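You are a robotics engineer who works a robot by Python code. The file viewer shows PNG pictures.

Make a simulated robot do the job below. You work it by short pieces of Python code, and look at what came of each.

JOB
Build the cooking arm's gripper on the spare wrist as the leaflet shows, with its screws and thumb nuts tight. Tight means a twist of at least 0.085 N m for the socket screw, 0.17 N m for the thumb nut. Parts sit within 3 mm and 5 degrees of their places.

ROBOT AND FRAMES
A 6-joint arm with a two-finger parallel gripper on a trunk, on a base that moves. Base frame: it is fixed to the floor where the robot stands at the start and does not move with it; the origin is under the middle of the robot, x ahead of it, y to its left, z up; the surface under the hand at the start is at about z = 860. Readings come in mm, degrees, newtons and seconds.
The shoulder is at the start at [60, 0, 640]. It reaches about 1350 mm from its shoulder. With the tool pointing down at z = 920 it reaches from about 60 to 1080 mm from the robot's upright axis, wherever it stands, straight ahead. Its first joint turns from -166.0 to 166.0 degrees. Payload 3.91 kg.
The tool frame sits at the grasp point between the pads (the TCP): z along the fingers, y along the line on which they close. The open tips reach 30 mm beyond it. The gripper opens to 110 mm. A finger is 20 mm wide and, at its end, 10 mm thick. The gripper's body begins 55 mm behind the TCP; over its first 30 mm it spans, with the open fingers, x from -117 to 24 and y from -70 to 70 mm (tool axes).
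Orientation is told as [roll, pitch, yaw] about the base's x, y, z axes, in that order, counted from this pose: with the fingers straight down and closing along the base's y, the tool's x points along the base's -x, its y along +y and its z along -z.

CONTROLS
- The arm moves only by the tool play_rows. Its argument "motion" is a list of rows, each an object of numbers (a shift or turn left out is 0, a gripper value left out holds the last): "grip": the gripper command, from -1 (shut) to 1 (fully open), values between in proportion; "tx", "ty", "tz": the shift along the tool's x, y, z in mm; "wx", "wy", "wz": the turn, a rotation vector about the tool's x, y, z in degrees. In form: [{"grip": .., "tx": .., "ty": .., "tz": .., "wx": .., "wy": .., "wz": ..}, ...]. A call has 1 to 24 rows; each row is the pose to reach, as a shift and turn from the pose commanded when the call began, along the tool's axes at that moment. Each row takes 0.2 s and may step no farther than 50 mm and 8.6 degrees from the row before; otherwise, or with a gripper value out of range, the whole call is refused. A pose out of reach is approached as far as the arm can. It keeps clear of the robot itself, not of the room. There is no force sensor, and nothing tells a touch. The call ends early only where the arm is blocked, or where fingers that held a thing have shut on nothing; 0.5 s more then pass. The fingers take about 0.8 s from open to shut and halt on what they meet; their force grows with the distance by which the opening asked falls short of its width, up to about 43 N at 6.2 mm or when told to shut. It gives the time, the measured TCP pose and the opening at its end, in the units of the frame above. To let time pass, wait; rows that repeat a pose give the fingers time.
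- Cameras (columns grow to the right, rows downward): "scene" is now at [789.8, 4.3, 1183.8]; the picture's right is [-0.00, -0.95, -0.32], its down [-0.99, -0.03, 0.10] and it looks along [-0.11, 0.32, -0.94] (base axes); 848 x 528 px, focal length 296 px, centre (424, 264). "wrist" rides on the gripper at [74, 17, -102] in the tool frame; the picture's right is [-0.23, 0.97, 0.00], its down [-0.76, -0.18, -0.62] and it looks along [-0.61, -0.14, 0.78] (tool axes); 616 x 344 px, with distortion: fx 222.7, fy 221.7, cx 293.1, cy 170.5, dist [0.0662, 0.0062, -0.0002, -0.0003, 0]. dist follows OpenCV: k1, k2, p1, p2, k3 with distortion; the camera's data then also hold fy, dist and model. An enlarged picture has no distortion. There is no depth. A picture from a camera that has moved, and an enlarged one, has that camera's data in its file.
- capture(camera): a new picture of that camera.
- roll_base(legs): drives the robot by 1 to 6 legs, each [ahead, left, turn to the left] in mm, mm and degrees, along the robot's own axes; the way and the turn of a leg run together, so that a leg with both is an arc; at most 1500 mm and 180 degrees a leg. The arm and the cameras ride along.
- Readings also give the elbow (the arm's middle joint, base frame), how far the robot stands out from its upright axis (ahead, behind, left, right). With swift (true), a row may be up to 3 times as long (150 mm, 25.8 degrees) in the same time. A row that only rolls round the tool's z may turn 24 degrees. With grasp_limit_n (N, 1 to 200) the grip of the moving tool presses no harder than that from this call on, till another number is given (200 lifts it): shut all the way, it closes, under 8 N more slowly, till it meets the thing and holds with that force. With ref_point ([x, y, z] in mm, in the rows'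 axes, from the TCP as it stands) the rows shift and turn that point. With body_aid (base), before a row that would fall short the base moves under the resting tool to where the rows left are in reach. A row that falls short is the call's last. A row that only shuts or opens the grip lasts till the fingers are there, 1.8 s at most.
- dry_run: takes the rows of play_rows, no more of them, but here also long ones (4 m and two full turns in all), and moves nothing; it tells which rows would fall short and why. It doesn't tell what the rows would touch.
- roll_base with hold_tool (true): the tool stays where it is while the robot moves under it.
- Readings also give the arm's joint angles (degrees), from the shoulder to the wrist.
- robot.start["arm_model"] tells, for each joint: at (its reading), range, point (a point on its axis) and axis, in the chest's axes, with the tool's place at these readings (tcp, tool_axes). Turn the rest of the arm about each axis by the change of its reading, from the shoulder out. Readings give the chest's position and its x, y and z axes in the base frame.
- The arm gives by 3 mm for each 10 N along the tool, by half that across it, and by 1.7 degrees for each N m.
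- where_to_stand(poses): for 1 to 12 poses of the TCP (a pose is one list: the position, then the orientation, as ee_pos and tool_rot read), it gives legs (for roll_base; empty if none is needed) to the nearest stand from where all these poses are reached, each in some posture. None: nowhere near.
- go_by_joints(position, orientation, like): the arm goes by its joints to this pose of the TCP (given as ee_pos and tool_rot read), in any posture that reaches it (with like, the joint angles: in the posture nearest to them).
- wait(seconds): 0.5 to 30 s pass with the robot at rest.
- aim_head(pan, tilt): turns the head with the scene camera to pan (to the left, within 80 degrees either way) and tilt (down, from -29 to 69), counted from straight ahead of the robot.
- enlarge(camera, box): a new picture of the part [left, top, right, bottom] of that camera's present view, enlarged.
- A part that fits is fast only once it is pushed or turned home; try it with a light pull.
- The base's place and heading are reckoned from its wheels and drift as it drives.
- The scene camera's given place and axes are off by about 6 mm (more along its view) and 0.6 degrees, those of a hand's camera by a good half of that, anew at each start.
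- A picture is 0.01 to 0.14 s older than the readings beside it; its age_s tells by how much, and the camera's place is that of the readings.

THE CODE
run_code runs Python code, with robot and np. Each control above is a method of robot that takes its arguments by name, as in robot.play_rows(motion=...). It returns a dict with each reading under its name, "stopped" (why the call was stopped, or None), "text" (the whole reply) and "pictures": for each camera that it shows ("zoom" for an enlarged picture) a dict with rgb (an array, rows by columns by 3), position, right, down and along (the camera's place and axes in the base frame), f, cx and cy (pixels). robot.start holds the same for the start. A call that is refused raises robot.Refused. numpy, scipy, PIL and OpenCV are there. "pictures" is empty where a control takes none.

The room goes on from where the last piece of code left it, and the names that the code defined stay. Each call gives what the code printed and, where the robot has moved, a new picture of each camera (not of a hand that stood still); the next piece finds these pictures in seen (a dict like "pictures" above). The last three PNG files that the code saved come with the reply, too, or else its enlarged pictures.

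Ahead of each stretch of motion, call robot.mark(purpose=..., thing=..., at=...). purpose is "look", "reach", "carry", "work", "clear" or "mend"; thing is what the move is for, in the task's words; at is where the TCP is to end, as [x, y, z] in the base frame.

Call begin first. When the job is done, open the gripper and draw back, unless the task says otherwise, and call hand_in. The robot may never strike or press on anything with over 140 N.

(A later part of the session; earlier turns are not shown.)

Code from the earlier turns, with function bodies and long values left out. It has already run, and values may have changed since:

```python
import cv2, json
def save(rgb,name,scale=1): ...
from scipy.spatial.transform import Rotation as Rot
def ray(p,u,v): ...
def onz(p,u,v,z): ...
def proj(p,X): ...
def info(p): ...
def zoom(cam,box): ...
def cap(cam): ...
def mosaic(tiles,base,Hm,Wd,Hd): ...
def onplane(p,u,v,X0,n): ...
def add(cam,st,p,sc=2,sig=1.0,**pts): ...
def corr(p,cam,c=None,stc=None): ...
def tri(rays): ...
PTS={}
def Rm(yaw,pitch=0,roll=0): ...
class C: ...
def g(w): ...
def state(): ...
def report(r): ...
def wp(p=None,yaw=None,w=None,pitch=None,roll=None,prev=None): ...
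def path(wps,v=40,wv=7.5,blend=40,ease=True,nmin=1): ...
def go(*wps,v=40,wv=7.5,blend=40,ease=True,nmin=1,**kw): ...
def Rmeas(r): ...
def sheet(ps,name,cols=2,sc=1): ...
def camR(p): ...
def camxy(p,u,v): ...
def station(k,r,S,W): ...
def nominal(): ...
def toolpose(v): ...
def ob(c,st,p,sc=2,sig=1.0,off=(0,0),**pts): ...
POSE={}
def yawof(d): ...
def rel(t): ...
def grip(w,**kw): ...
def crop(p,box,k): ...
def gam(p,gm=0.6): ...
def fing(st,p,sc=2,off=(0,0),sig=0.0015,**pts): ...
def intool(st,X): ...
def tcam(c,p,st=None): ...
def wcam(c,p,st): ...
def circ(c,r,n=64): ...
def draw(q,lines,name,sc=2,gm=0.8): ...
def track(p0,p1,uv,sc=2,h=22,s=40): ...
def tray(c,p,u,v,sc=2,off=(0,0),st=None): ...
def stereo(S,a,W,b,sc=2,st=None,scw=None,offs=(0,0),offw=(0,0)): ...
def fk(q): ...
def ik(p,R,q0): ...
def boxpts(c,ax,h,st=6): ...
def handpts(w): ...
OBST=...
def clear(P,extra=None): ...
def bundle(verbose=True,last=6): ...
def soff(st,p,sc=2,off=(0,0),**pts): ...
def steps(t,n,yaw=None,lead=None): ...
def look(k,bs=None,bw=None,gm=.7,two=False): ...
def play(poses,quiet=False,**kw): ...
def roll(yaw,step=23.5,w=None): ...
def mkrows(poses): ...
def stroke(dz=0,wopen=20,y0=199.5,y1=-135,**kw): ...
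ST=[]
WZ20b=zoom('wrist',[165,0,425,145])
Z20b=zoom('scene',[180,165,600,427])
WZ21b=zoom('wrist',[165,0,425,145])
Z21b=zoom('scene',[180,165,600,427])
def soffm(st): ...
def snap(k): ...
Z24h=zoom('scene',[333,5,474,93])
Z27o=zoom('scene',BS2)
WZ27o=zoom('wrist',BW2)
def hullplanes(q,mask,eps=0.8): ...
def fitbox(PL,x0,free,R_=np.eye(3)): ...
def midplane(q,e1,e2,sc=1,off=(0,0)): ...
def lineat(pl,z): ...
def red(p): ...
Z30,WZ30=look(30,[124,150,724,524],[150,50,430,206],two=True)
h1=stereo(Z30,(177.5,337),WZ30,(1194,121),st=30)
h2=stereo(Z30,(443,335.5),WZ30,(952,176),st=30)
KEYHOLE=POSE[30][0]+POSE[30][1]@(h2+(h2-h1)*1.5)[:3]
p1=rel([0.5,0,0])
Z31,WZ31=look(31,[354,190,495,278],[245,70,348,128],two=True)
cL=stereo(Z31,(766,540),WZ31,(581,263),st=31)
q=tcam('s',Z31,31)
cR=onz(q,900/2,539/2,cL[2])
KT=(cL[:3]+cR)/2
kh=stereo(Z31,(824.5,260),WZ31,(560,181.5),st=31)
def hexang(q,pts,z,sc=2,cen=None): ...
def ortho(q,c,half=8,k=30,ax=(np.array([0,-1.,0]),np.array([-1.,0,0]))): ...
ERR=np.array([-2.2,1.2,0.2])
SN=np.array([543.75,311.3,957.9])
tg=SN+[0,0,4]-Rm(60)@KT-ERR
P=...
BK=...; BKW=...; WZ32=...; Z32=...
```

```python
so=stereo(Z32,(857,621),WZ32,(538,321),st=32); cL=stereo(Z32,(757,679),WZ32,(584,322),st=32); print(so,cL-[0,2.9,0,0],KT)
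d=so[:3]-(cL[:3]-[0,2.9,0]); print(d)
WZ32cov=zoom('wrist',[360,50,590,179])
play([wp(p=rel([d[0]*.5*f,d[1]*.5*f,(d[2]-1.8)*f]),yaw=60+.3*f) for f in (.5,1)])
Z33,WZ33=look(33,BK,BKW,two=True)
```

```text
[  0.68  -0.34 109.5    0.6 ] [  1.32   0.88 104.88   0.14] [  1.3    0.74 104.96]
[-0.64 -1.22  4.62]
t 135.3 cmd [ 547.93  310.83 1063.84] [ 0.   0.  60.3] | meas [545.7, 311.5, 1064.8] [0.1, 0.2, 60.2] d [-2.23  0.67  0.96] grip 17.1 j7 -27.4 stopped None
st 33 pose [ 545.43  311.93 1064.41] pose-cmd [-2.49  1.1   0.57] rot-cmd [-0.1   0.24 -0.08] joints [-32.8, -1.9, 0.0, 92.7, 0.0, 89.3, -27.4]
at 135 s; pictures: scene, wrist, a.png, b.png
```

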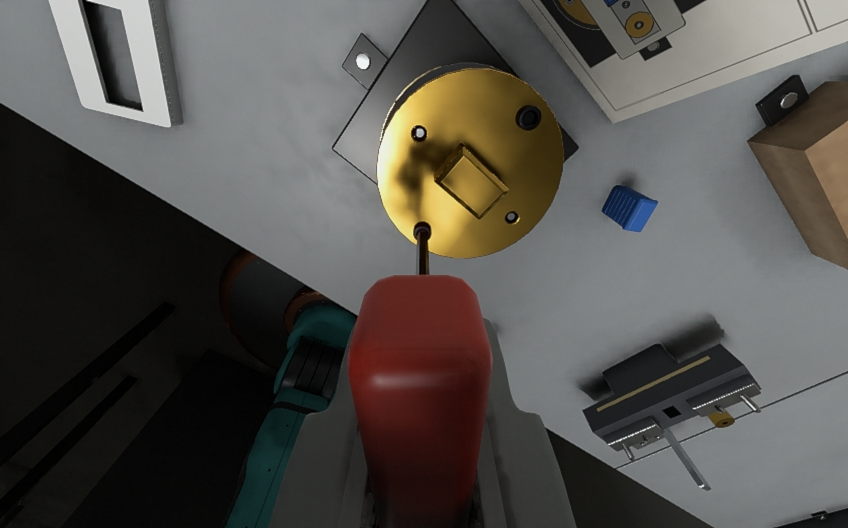

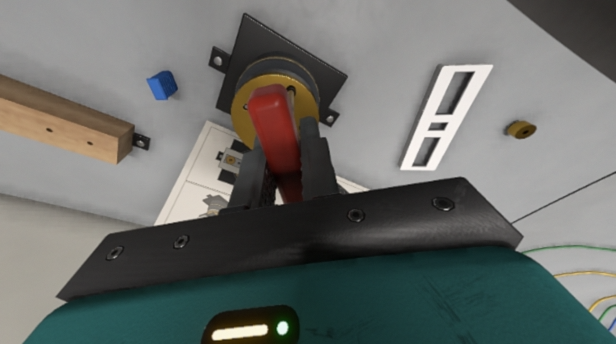

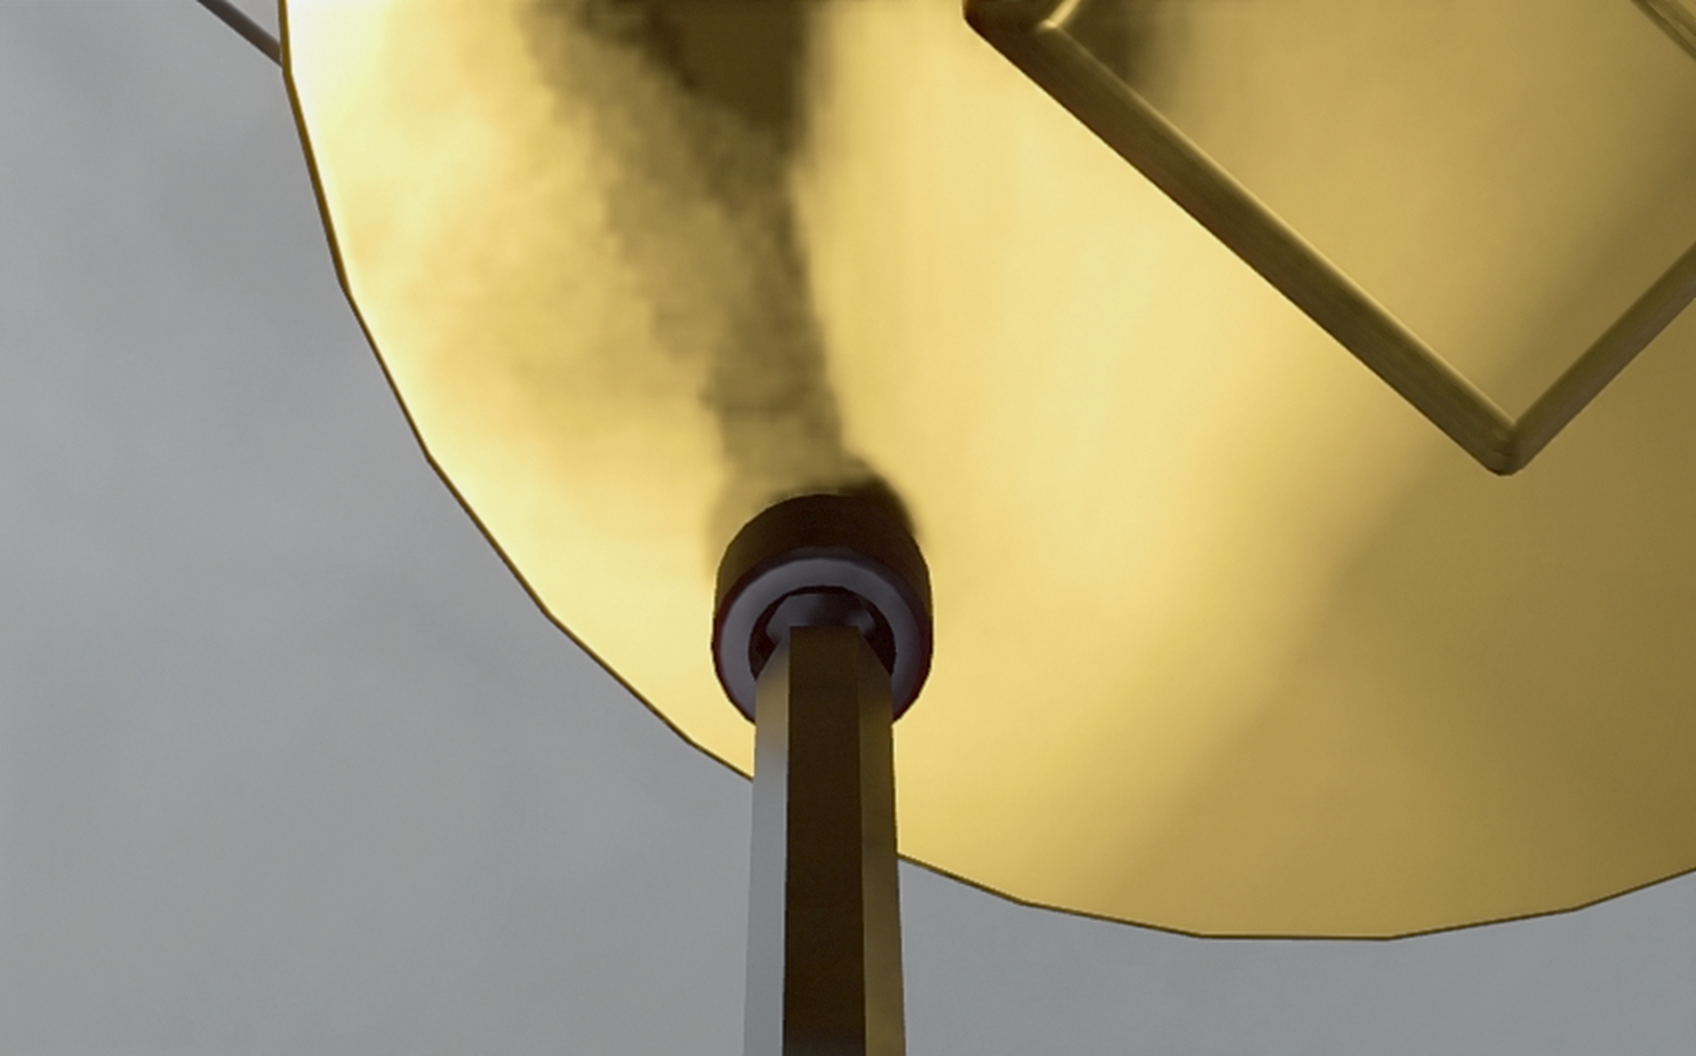

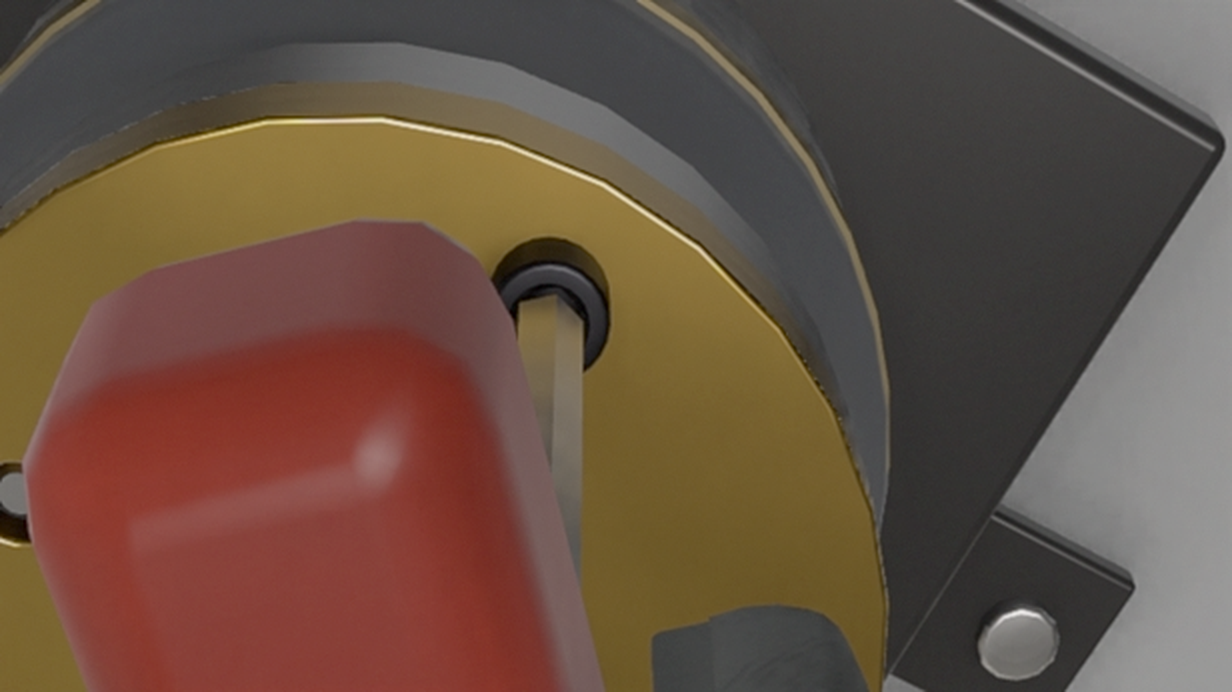

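```python
so=stereo(Z33,(822,653),WZ33,(552,319),st=33); print(so-np.append(KT,0))
robot.mark(purpose='work',thing='socket screw',at=[545.4,312,1059.5])
play([wp(p=rel([0,0,z])) for z in (1.5,3,4.5,6)])
Z34,WZ34=look(34,BK,BKW)
```

```text
[-0.03  0.35  2.46  0.36]
t 136.3 cmd [ 547.93  310.83 1057.84] [ 0.   0.  60.3] | meas [545.1, 311.5, 1060.3] [0.2, 0.2, 60.2] d [-2.83  0.67  2.46] grip 17.1 j7 -27.4 stopped None
st 34 pose [ 545.53  311.84 1059.98] pose-cmd [-2.39  1.01  2.14] rot-cmd [-0.05  0.31 -0.15] joints [-32.7, -1.9, 0.0, 93.2, 0.1, 88.8, -27.4]
a.png cell 900 600
at 136 s; pictures: scene, wrist, a.png
```

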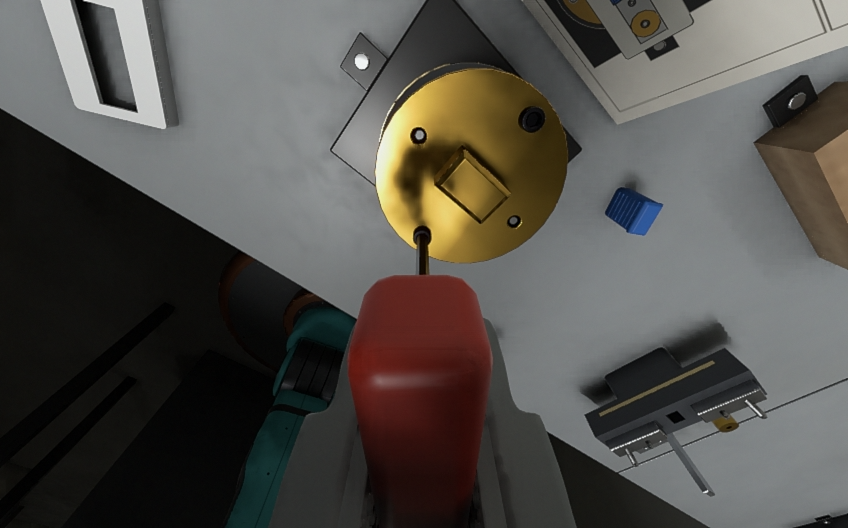

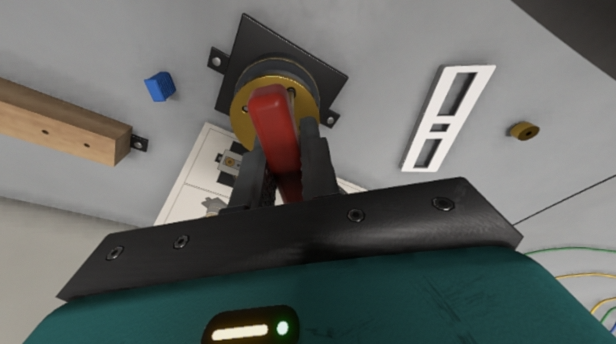

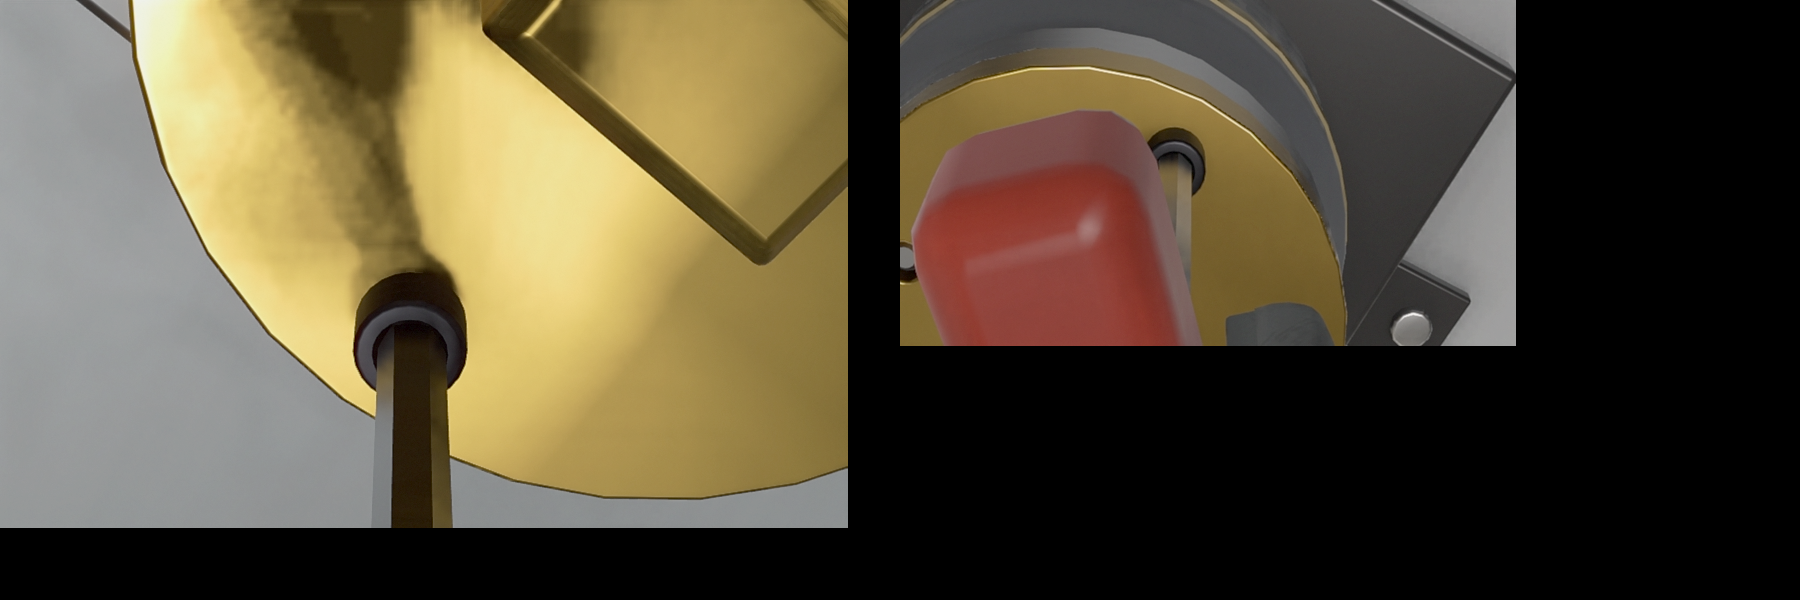

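```python
def handle():
    p=zoom('wrist',BKW); m=red(p); m[:,330:]=0; n,lab,stt,_=cv2.connectedComponentsWithStats(m); k=1+stt[1:,4].argmax(); ys,xs=np.nonzero(lab==k)
    return np.array([xs.min(),ys.min(),xs.mean()]),p
def about(yaw,pt,dz=0):
    X=C.p+Rm(*C.e)@pt; return wp(p=X-Rm(yaw)@pt+[0,0,-dz],yaw=yaw)
def tighten(step,nmax,thr=10,**kw):
    h0=H0; 
    for i in range(nmax):
        n=int(np.ceil(step/8)); r=play([about(C.e[0]-step*(j+1)/n,KT) for j in range(n)],quiet=True,**kw)
        h,p=handle(); print('yaw cmd %.1f'%C.e[0],r['tool_rot'],r['ee_pos'],'grip',r['grip_width'],'handle',h-h0)
        if abs(h[2]-h0[2])>thr or r['tool_rot'][2]-C.e[0]>1.0: break
H0,_=handle(); print(H0)
tighten(8,3,grasp_limit_n=15)
Z35,WZ35=look(35,BK,BKW)
```

```text
[ 13.   111.   146.99]
yaw cmd 52.3 [-0.2, 0.2, 52.1] [544.8, 311.7, 1060.2] grip 17.0 handle [0.   0.   0.77]
yaw cmd 44.3 [-0.3, 0.2, 44.2] [544.7, 311.3, 1060.1] grip 17.0 handle [0.   0.   1.61]
yaw cmd 36.3 [-0.1, 0.0, 36.2] [545.7, 310.5, 1059.3] grip 17.0 handle [0.   0.   4.05]
st 35 pose [ 545.29  310.8  1059.56] pose-cmd [-2.84  0.56  1.72] rot-cmd [-0.06 -0.11 -0.07] joints [-32.7, -2.1, 0.0, 93.4, -0.1, 88.4, -3.5]
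a.png cell 900 600
at 139 s; pictures: scene, wrist, a.png
```

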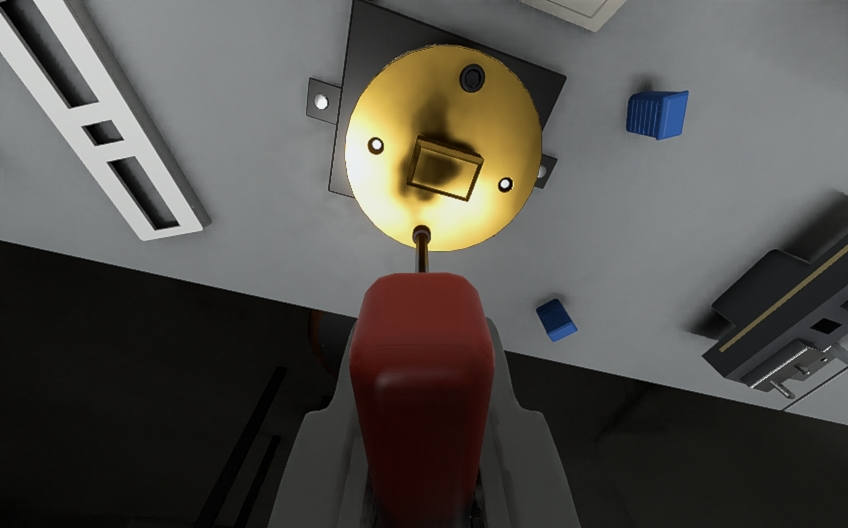

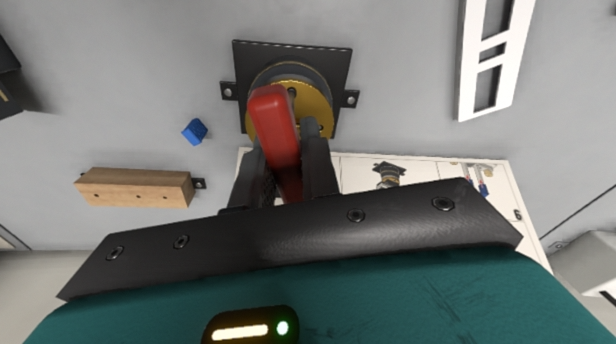

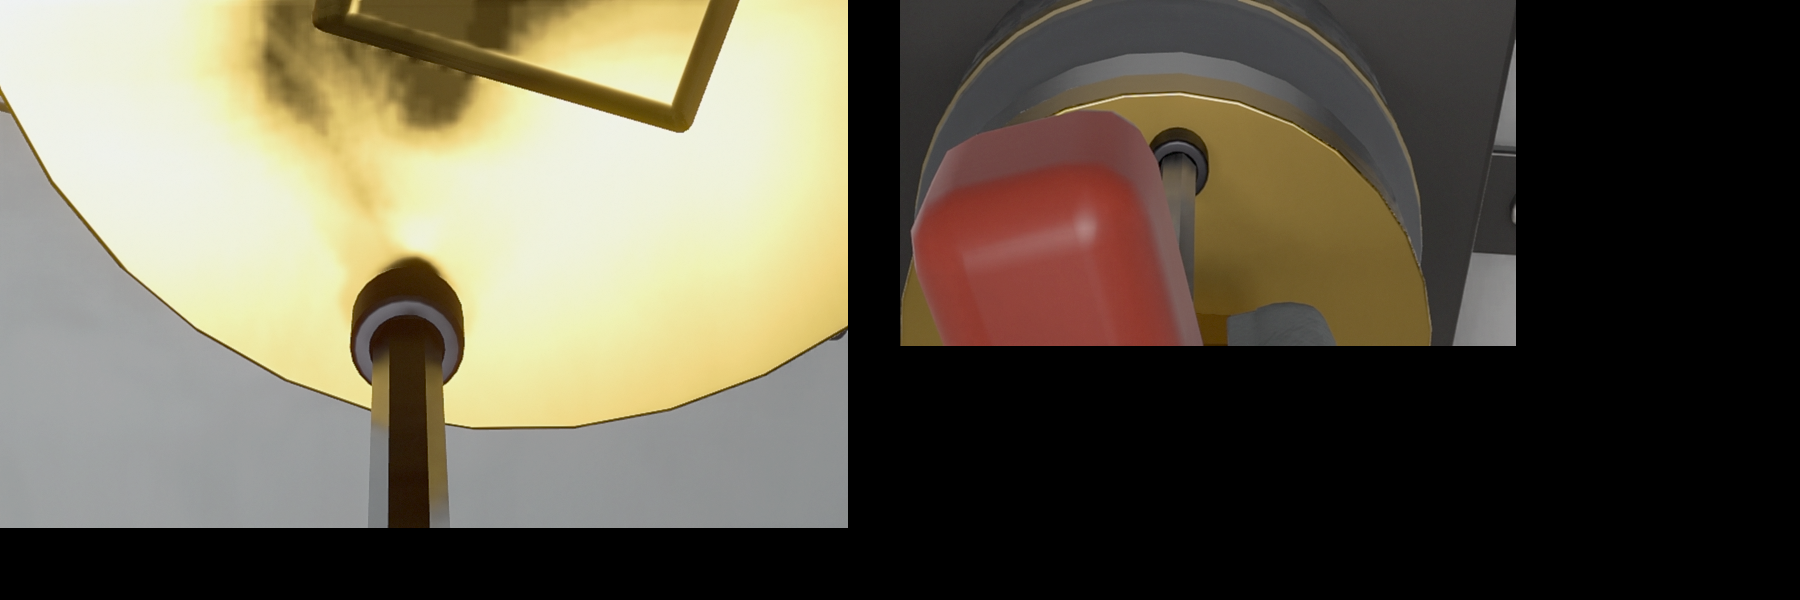

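```python
tighten(12,5,thr=12)
Z36,WZ36=look(36,BK,BKW)
```

```text
yaw cmd 24.3 [0.0, 0.4, 24.6] [546.6, 311.3, 1061.3] grip 17.0 handle [0.   0.   6.49]
yaw cmd 12.3 [-0.1, 0.0, 12.3] [546.0, 310.0, 1060.3] grip 17.0 handle [ 0.    0.   12.14]
st 36 pose [ 545.68  310.05 1059.95] pose-cmd [-2.38  0.43  2.11] rot-cmd [-0.06  0.09 -0.03] joints [-32.6, -2.0, 0.0, 93.4, 0.0, 88.6, 20.4]
a.png cell 900 600
at 140 s; pictures: scene, wrist, a.png
```

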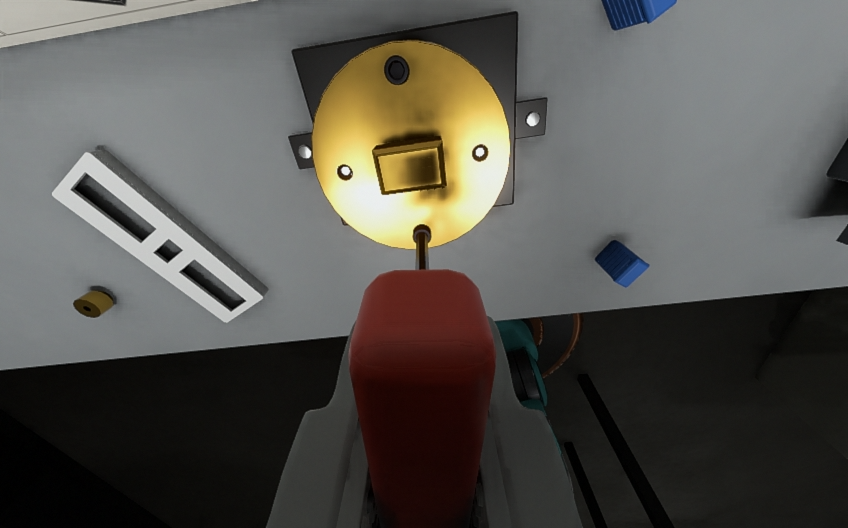

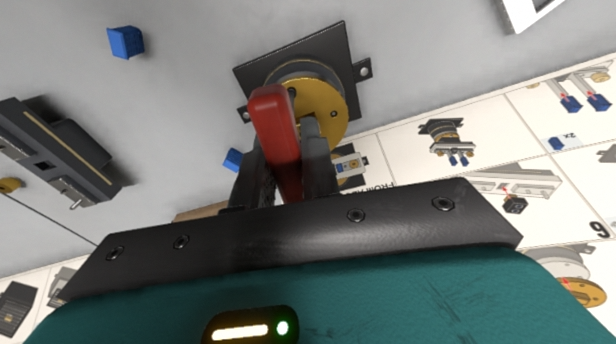

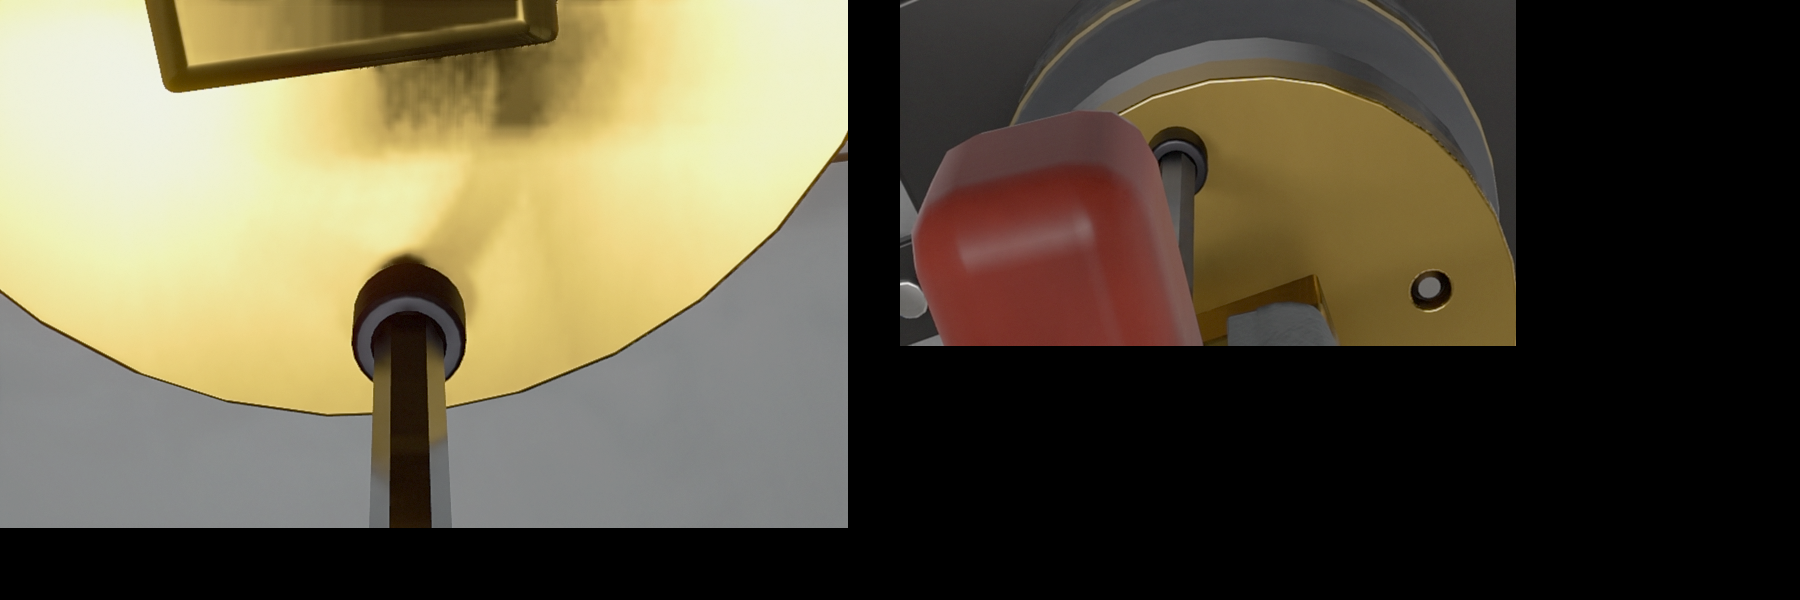

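```python
play([wp(p=rel([0,0,-z])) for z in (3,7,12,17)])
Z37,WZ37=look(37,BK,BKW,gm=.5)
sheet([gam(ortho(wcam('s',Z37,37),[543.7,311.3,957.5]),.45),gam(ortho(wcam('w',WZ37,37),[543.7,311.3,957.5]),.45),gam(ortho(wcam('s',Z32,32),[543.7,311.3,957.5]),.45),gam(ortho(wcam('s',Z24h,24),[543.7,311.3,957.5]),.45)],'b.png')
```

```text
t 141.6 cmd [ 548.07  309.62 1074.84] [ 0.   0.  12.3] | meas [546.0, 309.8, 1074.3] [0.2, 0.0, 12.3] d [-2.07  0.18 -0.54] grip 17.0 j7 20.3 stopped None
st 37 pose [ 545.61  309.46 1074.31] pose-cmd [-2.45 -0.16 -0.53] rot-cmd [ 0.11  0.02 -0.02] joints [-32.6, -2.0, 0.0, 91.9, 0.0, 90.0, 20.3]
a.png cell 900 600
b.png cell 500 500
at 142 s; pictures: scene, wrist, a.png, b.png
```

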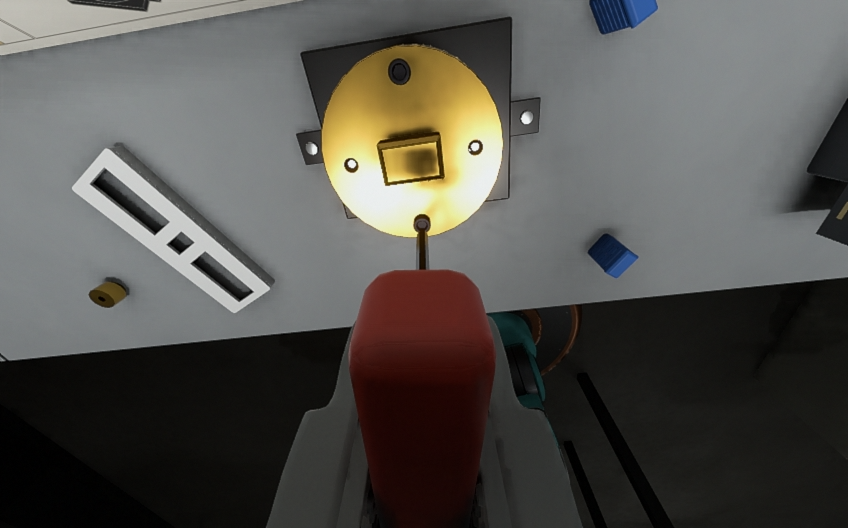

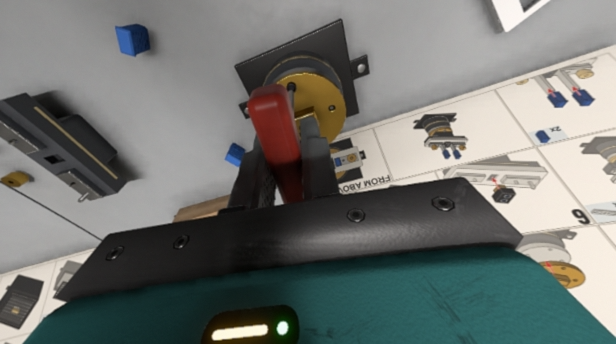

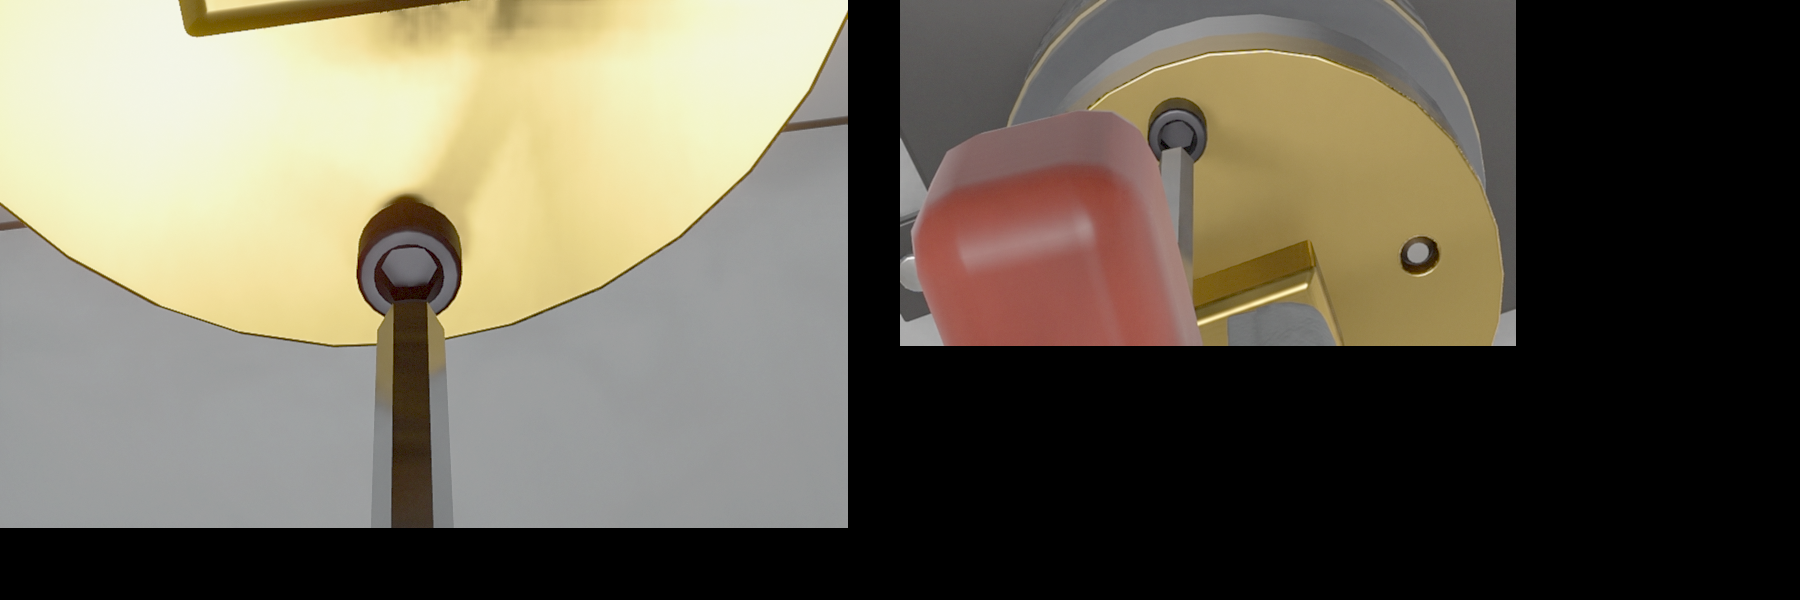

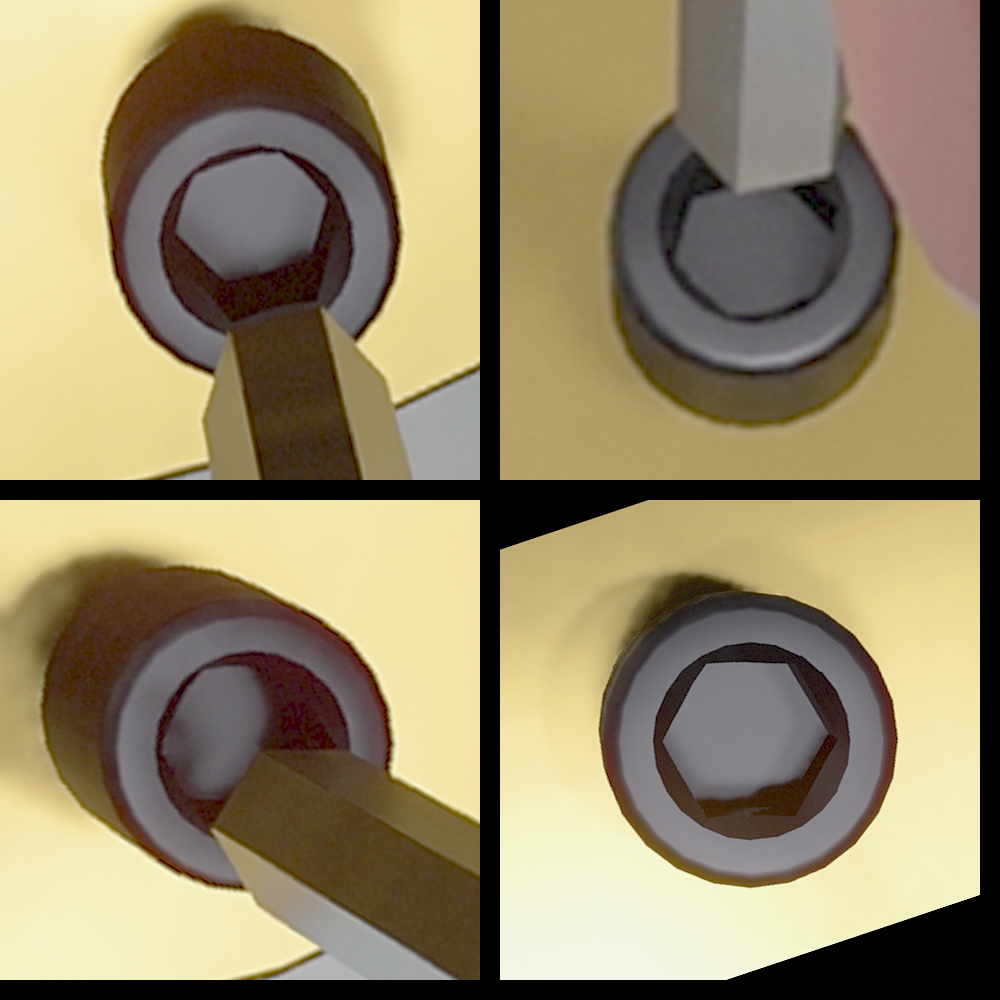

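```python
seq=[s_[2] for s_ in ST]
hp=[(373,420),(372,416),(373,398),(373,383)]; rp=[(286,62),(285,72),(285,69),(285,66)]
for i in range(3):
    a=np.array(track(gam(seq[i],.5),gam(seq[i+1],.5),hp[i],sc=1,h=45,s=25))-hp[i]; b=np.array(track(seq[i],seq[i+1],rp[i],sc=1,h=40,s=20))-rp[i]; print(i,a,b,(a-b)[1])
ob('s',21,Z21b,sc=1,sig=.7,**{n:track(Z20b,Z21b,uv,sc=1,h=16,s=12) for n,uv in dict(wbolt=(156,111),wboltL=(665.5,305),pinR=(223,411)).items()})
ob('w',21,WZ21b,sc=1,sig=.5,**{n:track(WZ20b,WZ21b,(uv[0]-900,uv[1]),sc=1,h=10,s=10) for n,uv in dict(wboltL=(985.5,56),wbolt=(1424,160),pinL=(1090.7,148.3),pinR=(1345.3,205)).items()})
ob('s',21,ST[3][2],sc=1,hd21=(373,346)); ob('w',21,ST[3][3],sc=1,off=(900,600),hd21=(1204,821))
fing(21,ST[3][2],1,(900,0),nL=(1159,141),nR=(1383,140))
bundle(['hd18','hd20','hd21','pN','flN'],last=1)
c=PTS['hd21']
a=draw(wcam('s',ST[3][2],21),[circ(c,3.3),circ(c-[0,0,6],5),(circ([c[0],c[1],PTS['flN'][2]+10],5),(255,0,0)),circ([577.4,323.4,PTS['flN'][2]+10],45.4,32),circ([577.7,323.35,PTS['flN'][2]],46,32)],'a.png',gm=.5)
```

```text
0 [-0.01 -4.55] [-1.14  9.03] -13.583572708070278
1 [  0.44 -18.95] [ 2.45 -2.14] -16.818653464317322
2 [  0.36 -15.56] [-2.02 -2.97] -12.586577199399471
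rms 0.48 tip [  9.55   0.83  29.65 -10.85  13.85   0.01]
s [-64.74  -1.07 -34.44] [ 1.07 -5.61 -2.91 -0.83 -0.29  0.2 ] [0.25 0.29 0.43 0.04 0.04 0.03]
w [  71.8    19.51 -103.61] [ 2.47  2.83 -0.44  0.14  0.05 -0.  ] [0.11 0.32 0.38 0.05 0.04 0.04]
 st 21 [ 0.06  0.06  0.2   0.02  0.02 -0.02  0.65 -1.68  0.03] pose-cmd [-2.04  1.35  0.21]
  out ('s', 11, 'bFL') [ 3.13 -1.58]
flN [543.82 311.32 941.87] [0.22 0.24 0.54]
hd18 [543.77 311.26 962.4 ] [0.22 0.2  0.52]
hd20 [543.77 311.48 958.75] [0.2 0.2 0.5]
hd21 [543.69 311.34 957.97] [0.2 0.2 0.5]
pN [543.45 311.16 951.59] [0.2  0.21 0.5 ]
at 142 s; pictures: a.png
```

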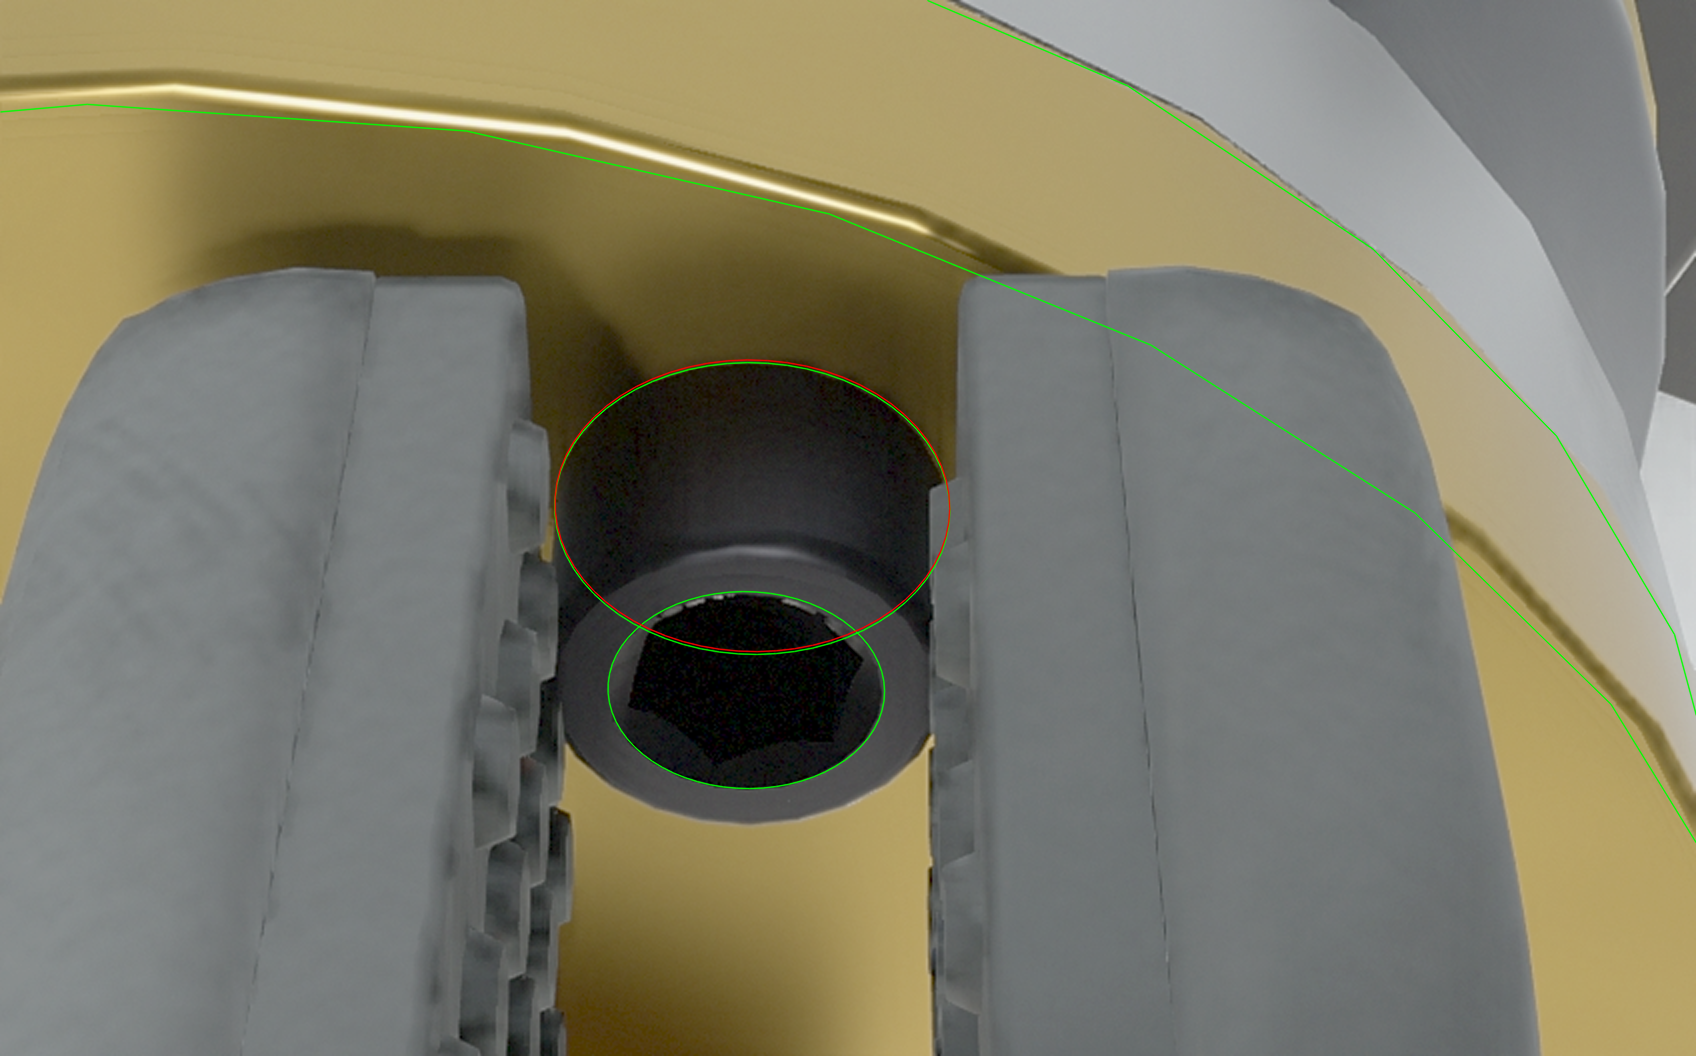

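```python
print(stereo(Z37,(409.5,276),WZ37,(1177.5,137),sc=1,st=37,offw=(900,0)))
play([wp(p=rel([0,0,z]),yaw=14) for z in (5,9,11.5,13.5,15.5,17)])
Z38,WZ38=look(38,BK,BKW,gm=.5)
```

```text
[  1.62   1.4  116.82   0.27]
t 142.9 cmd [ 548.07  309.62 1057.84] [ 0.  0. 14.] | meas [545.4, 311.4, 1059.5] [-0.2, 0.3, 14.0] d [-2.67  1.78  1.66] grip 17.0 j7 18.7 stopped None
st 38 pose [ 545.63  311.25 1059.39] pose-cmd [-2.44  1.63  1.55] rot-cmd [-0.24  0.18  0.02] joints [-32.7, -1.9, 0.0, 93.3, -0.1, 88.7, 18.7]
a.png cell 900 600
at 143 s; pictures: scene, wrist, a.png
```

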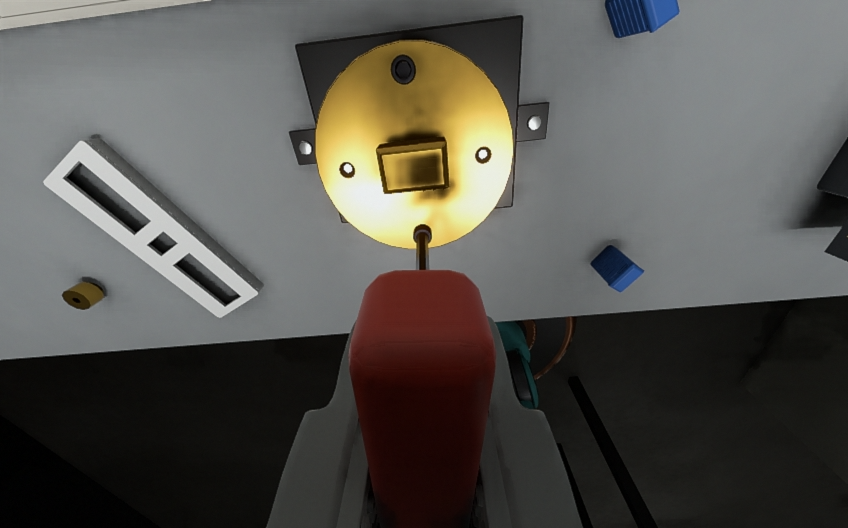

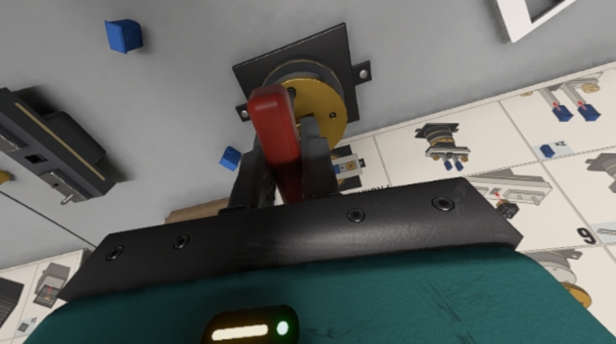

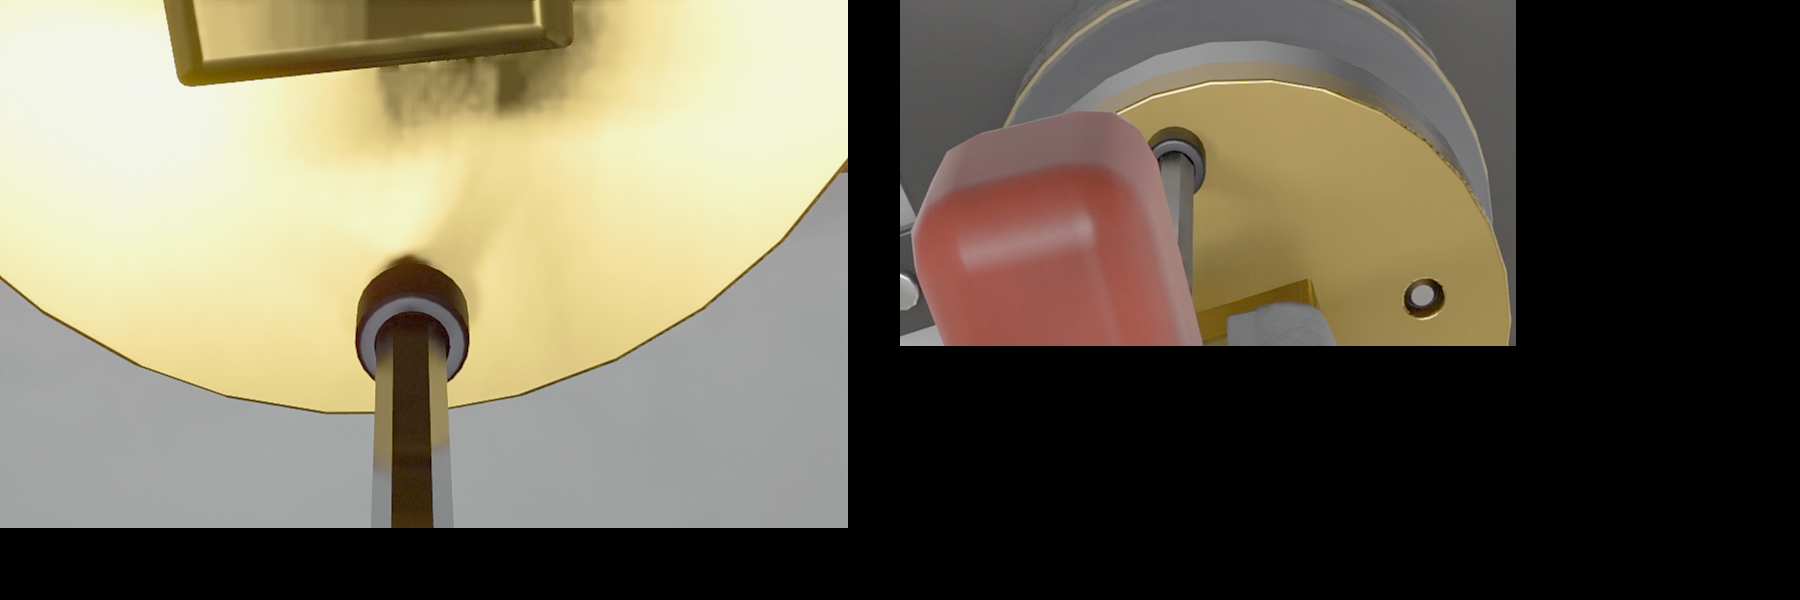

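```python
def yawerr():
    S=zoom('scene',BK); W=zoom('wrist',BKW); v=dict(ee=np.array(C.last['ee_pos']),R=Rmeas(C.last),S=info(S),W=info(W)); p,R=toolpose(v)
    return np.degrees(Rot.from_matrix(R@Rm(*C.e).T).as_rotvec())[2],p
def tighten(step,nmax,thr=5,**kw):
    for i in range(nmax):
        n=int(np.ceil(step/8)); r=play([about(C.e[0]-step*(j+1)/n,KT) for j in range(n)],quiet=True,**kw)
        h,p=handle(); e,pp=yawerr(); print('yaw cmd %.1f lag %.2f'%(C.e[0],e),pp,'grip',r['grip_width'],'handle',(h-H0)[:2])
        if abs(h[0]-H0[0])>=thr or e>0.6 or r['grip_width']>17.4: break
tighten(12,5,grasp_limit_n=12)
Z39,WZ39=look(39,BK,BKW,gm=.5)
```

```text
yaw cmd 2.0 lag 0.10 [ 545.12  310.41 1059.66] grip 17.0 handle [0. 1.]
yaw cmd -10.0 lag 0.31 [ 545.29  310.29 1059.98] grip 17.0 handle [0. 0.]
yaw cmd -22.0 lag 0.14 [ 545.34  308.93 1059.66] grip 17.0 handle [-1.  0.]
yaw cmd -34.0 lag 0.06 [ 545.22  309.19 1059.32] grip 17.0 handle [-1.  0.]
yaw cmd -46.0 lag 0.31 [ 544.92  309.54 1059.84] grip 17.0 handle [-1.  1.]
st 39 pose [ 544.92  309.55 1059.86] pose-cmd [-2.08  0.98  2.02] rot-cmd [0.12 0.32 0.31] joints [-32.5, -2.0, 0.0, 93.5, 0.2, 88.7, 78.2]
a.png cell 900 600
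at 147 s; pictures: scene, wrist, a.png
```

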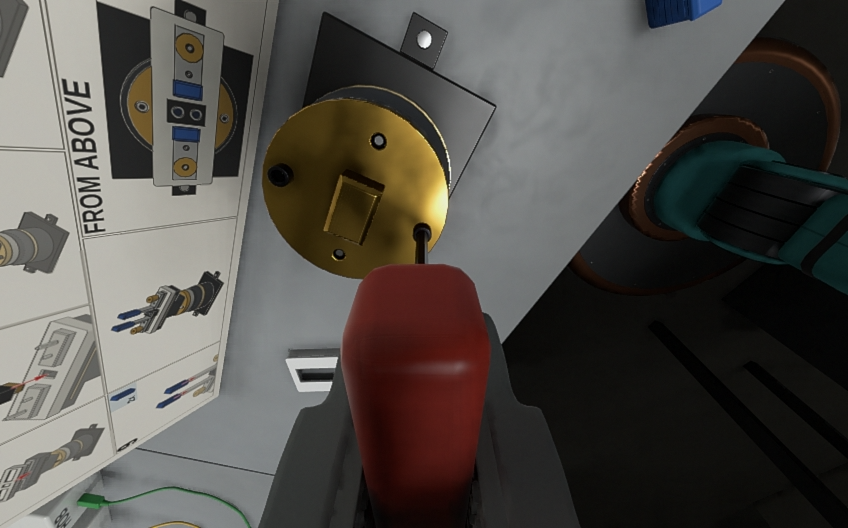

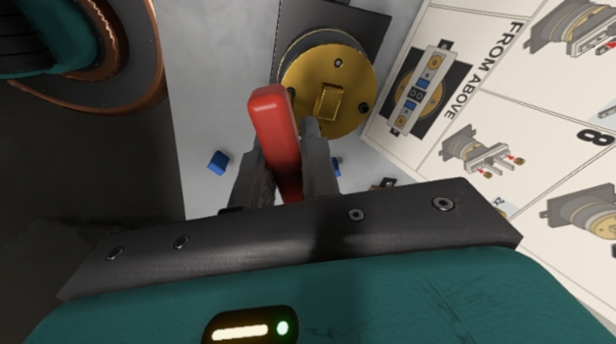

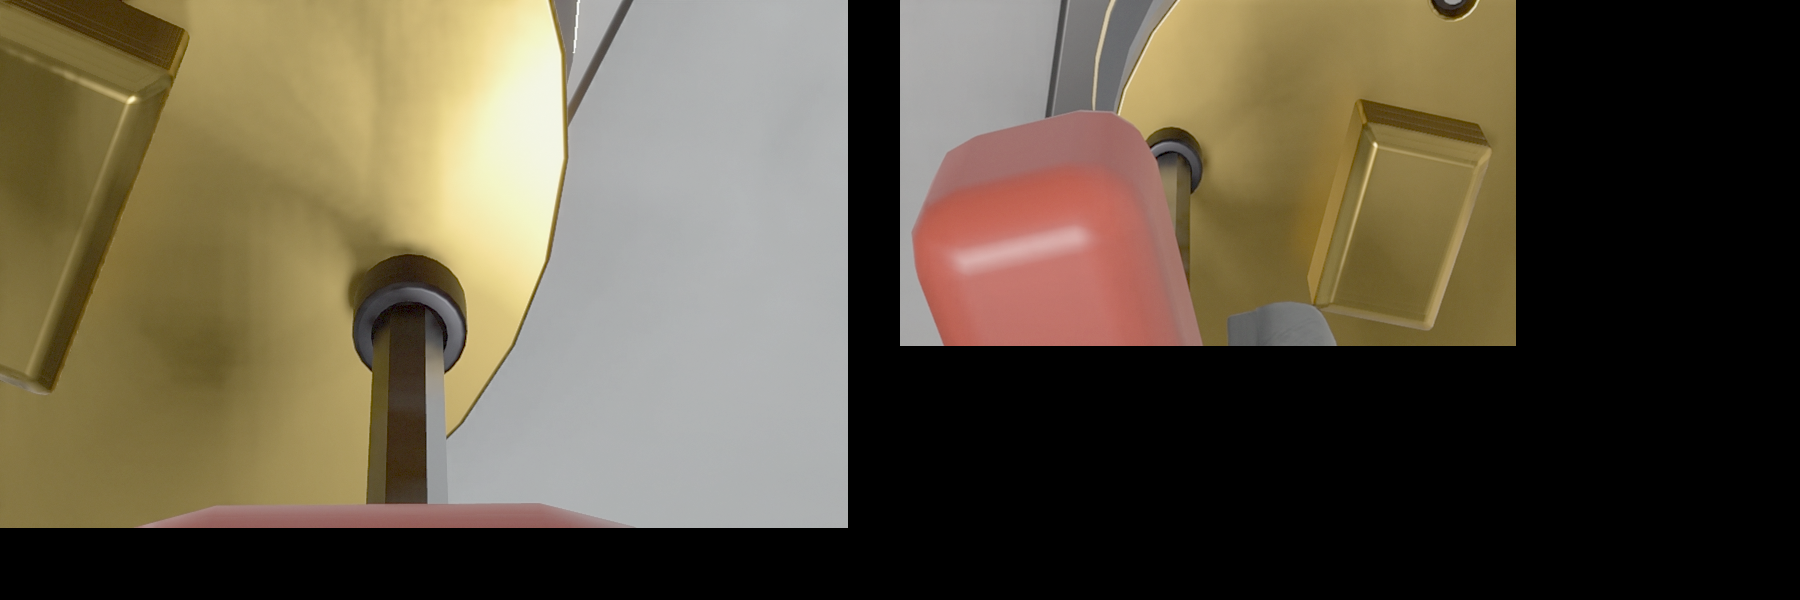

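```python
tighten(8,5)
Z40,WZ40=look(40,BK,BKW,gm=.5)
```

```text
yaw cmd -54.0 lag 0.19 [ 544.    308.88 1059.59] grip 17.0 handle [-1.  1.]
yaw cmd -62.0 lag -0.03 [ 543.92  309.04 1059.58] grip 17.0 handle [-1.  0.]
yaw cmd -70.0 lag -0.08 [ 544.35  309.66 1059.91] grip 17.0 handle [-1.  0.]
yaw cmd -78.0 lag 0.31 [ 544.15  309.54 1060.06] grip 17.0 handle [-1. -1.]
yaw cmd -86.0 lag 0.35 [ 543.78  309.93 1059.54] grip 17.0 handle [-1.  0.]
st 40 pose [ 543.8   309.94 1059.54] pose-cmd [-2.18  1.26  1.7 ] rot-cmd [-0.1   0.25  0.35] joints [-32.6, -2.1, 0.0, 93.5, 0.1, 88.7, 118.3]
a.png cell 900 600
at 151 s; pictures: scene, wrist, a.png
```

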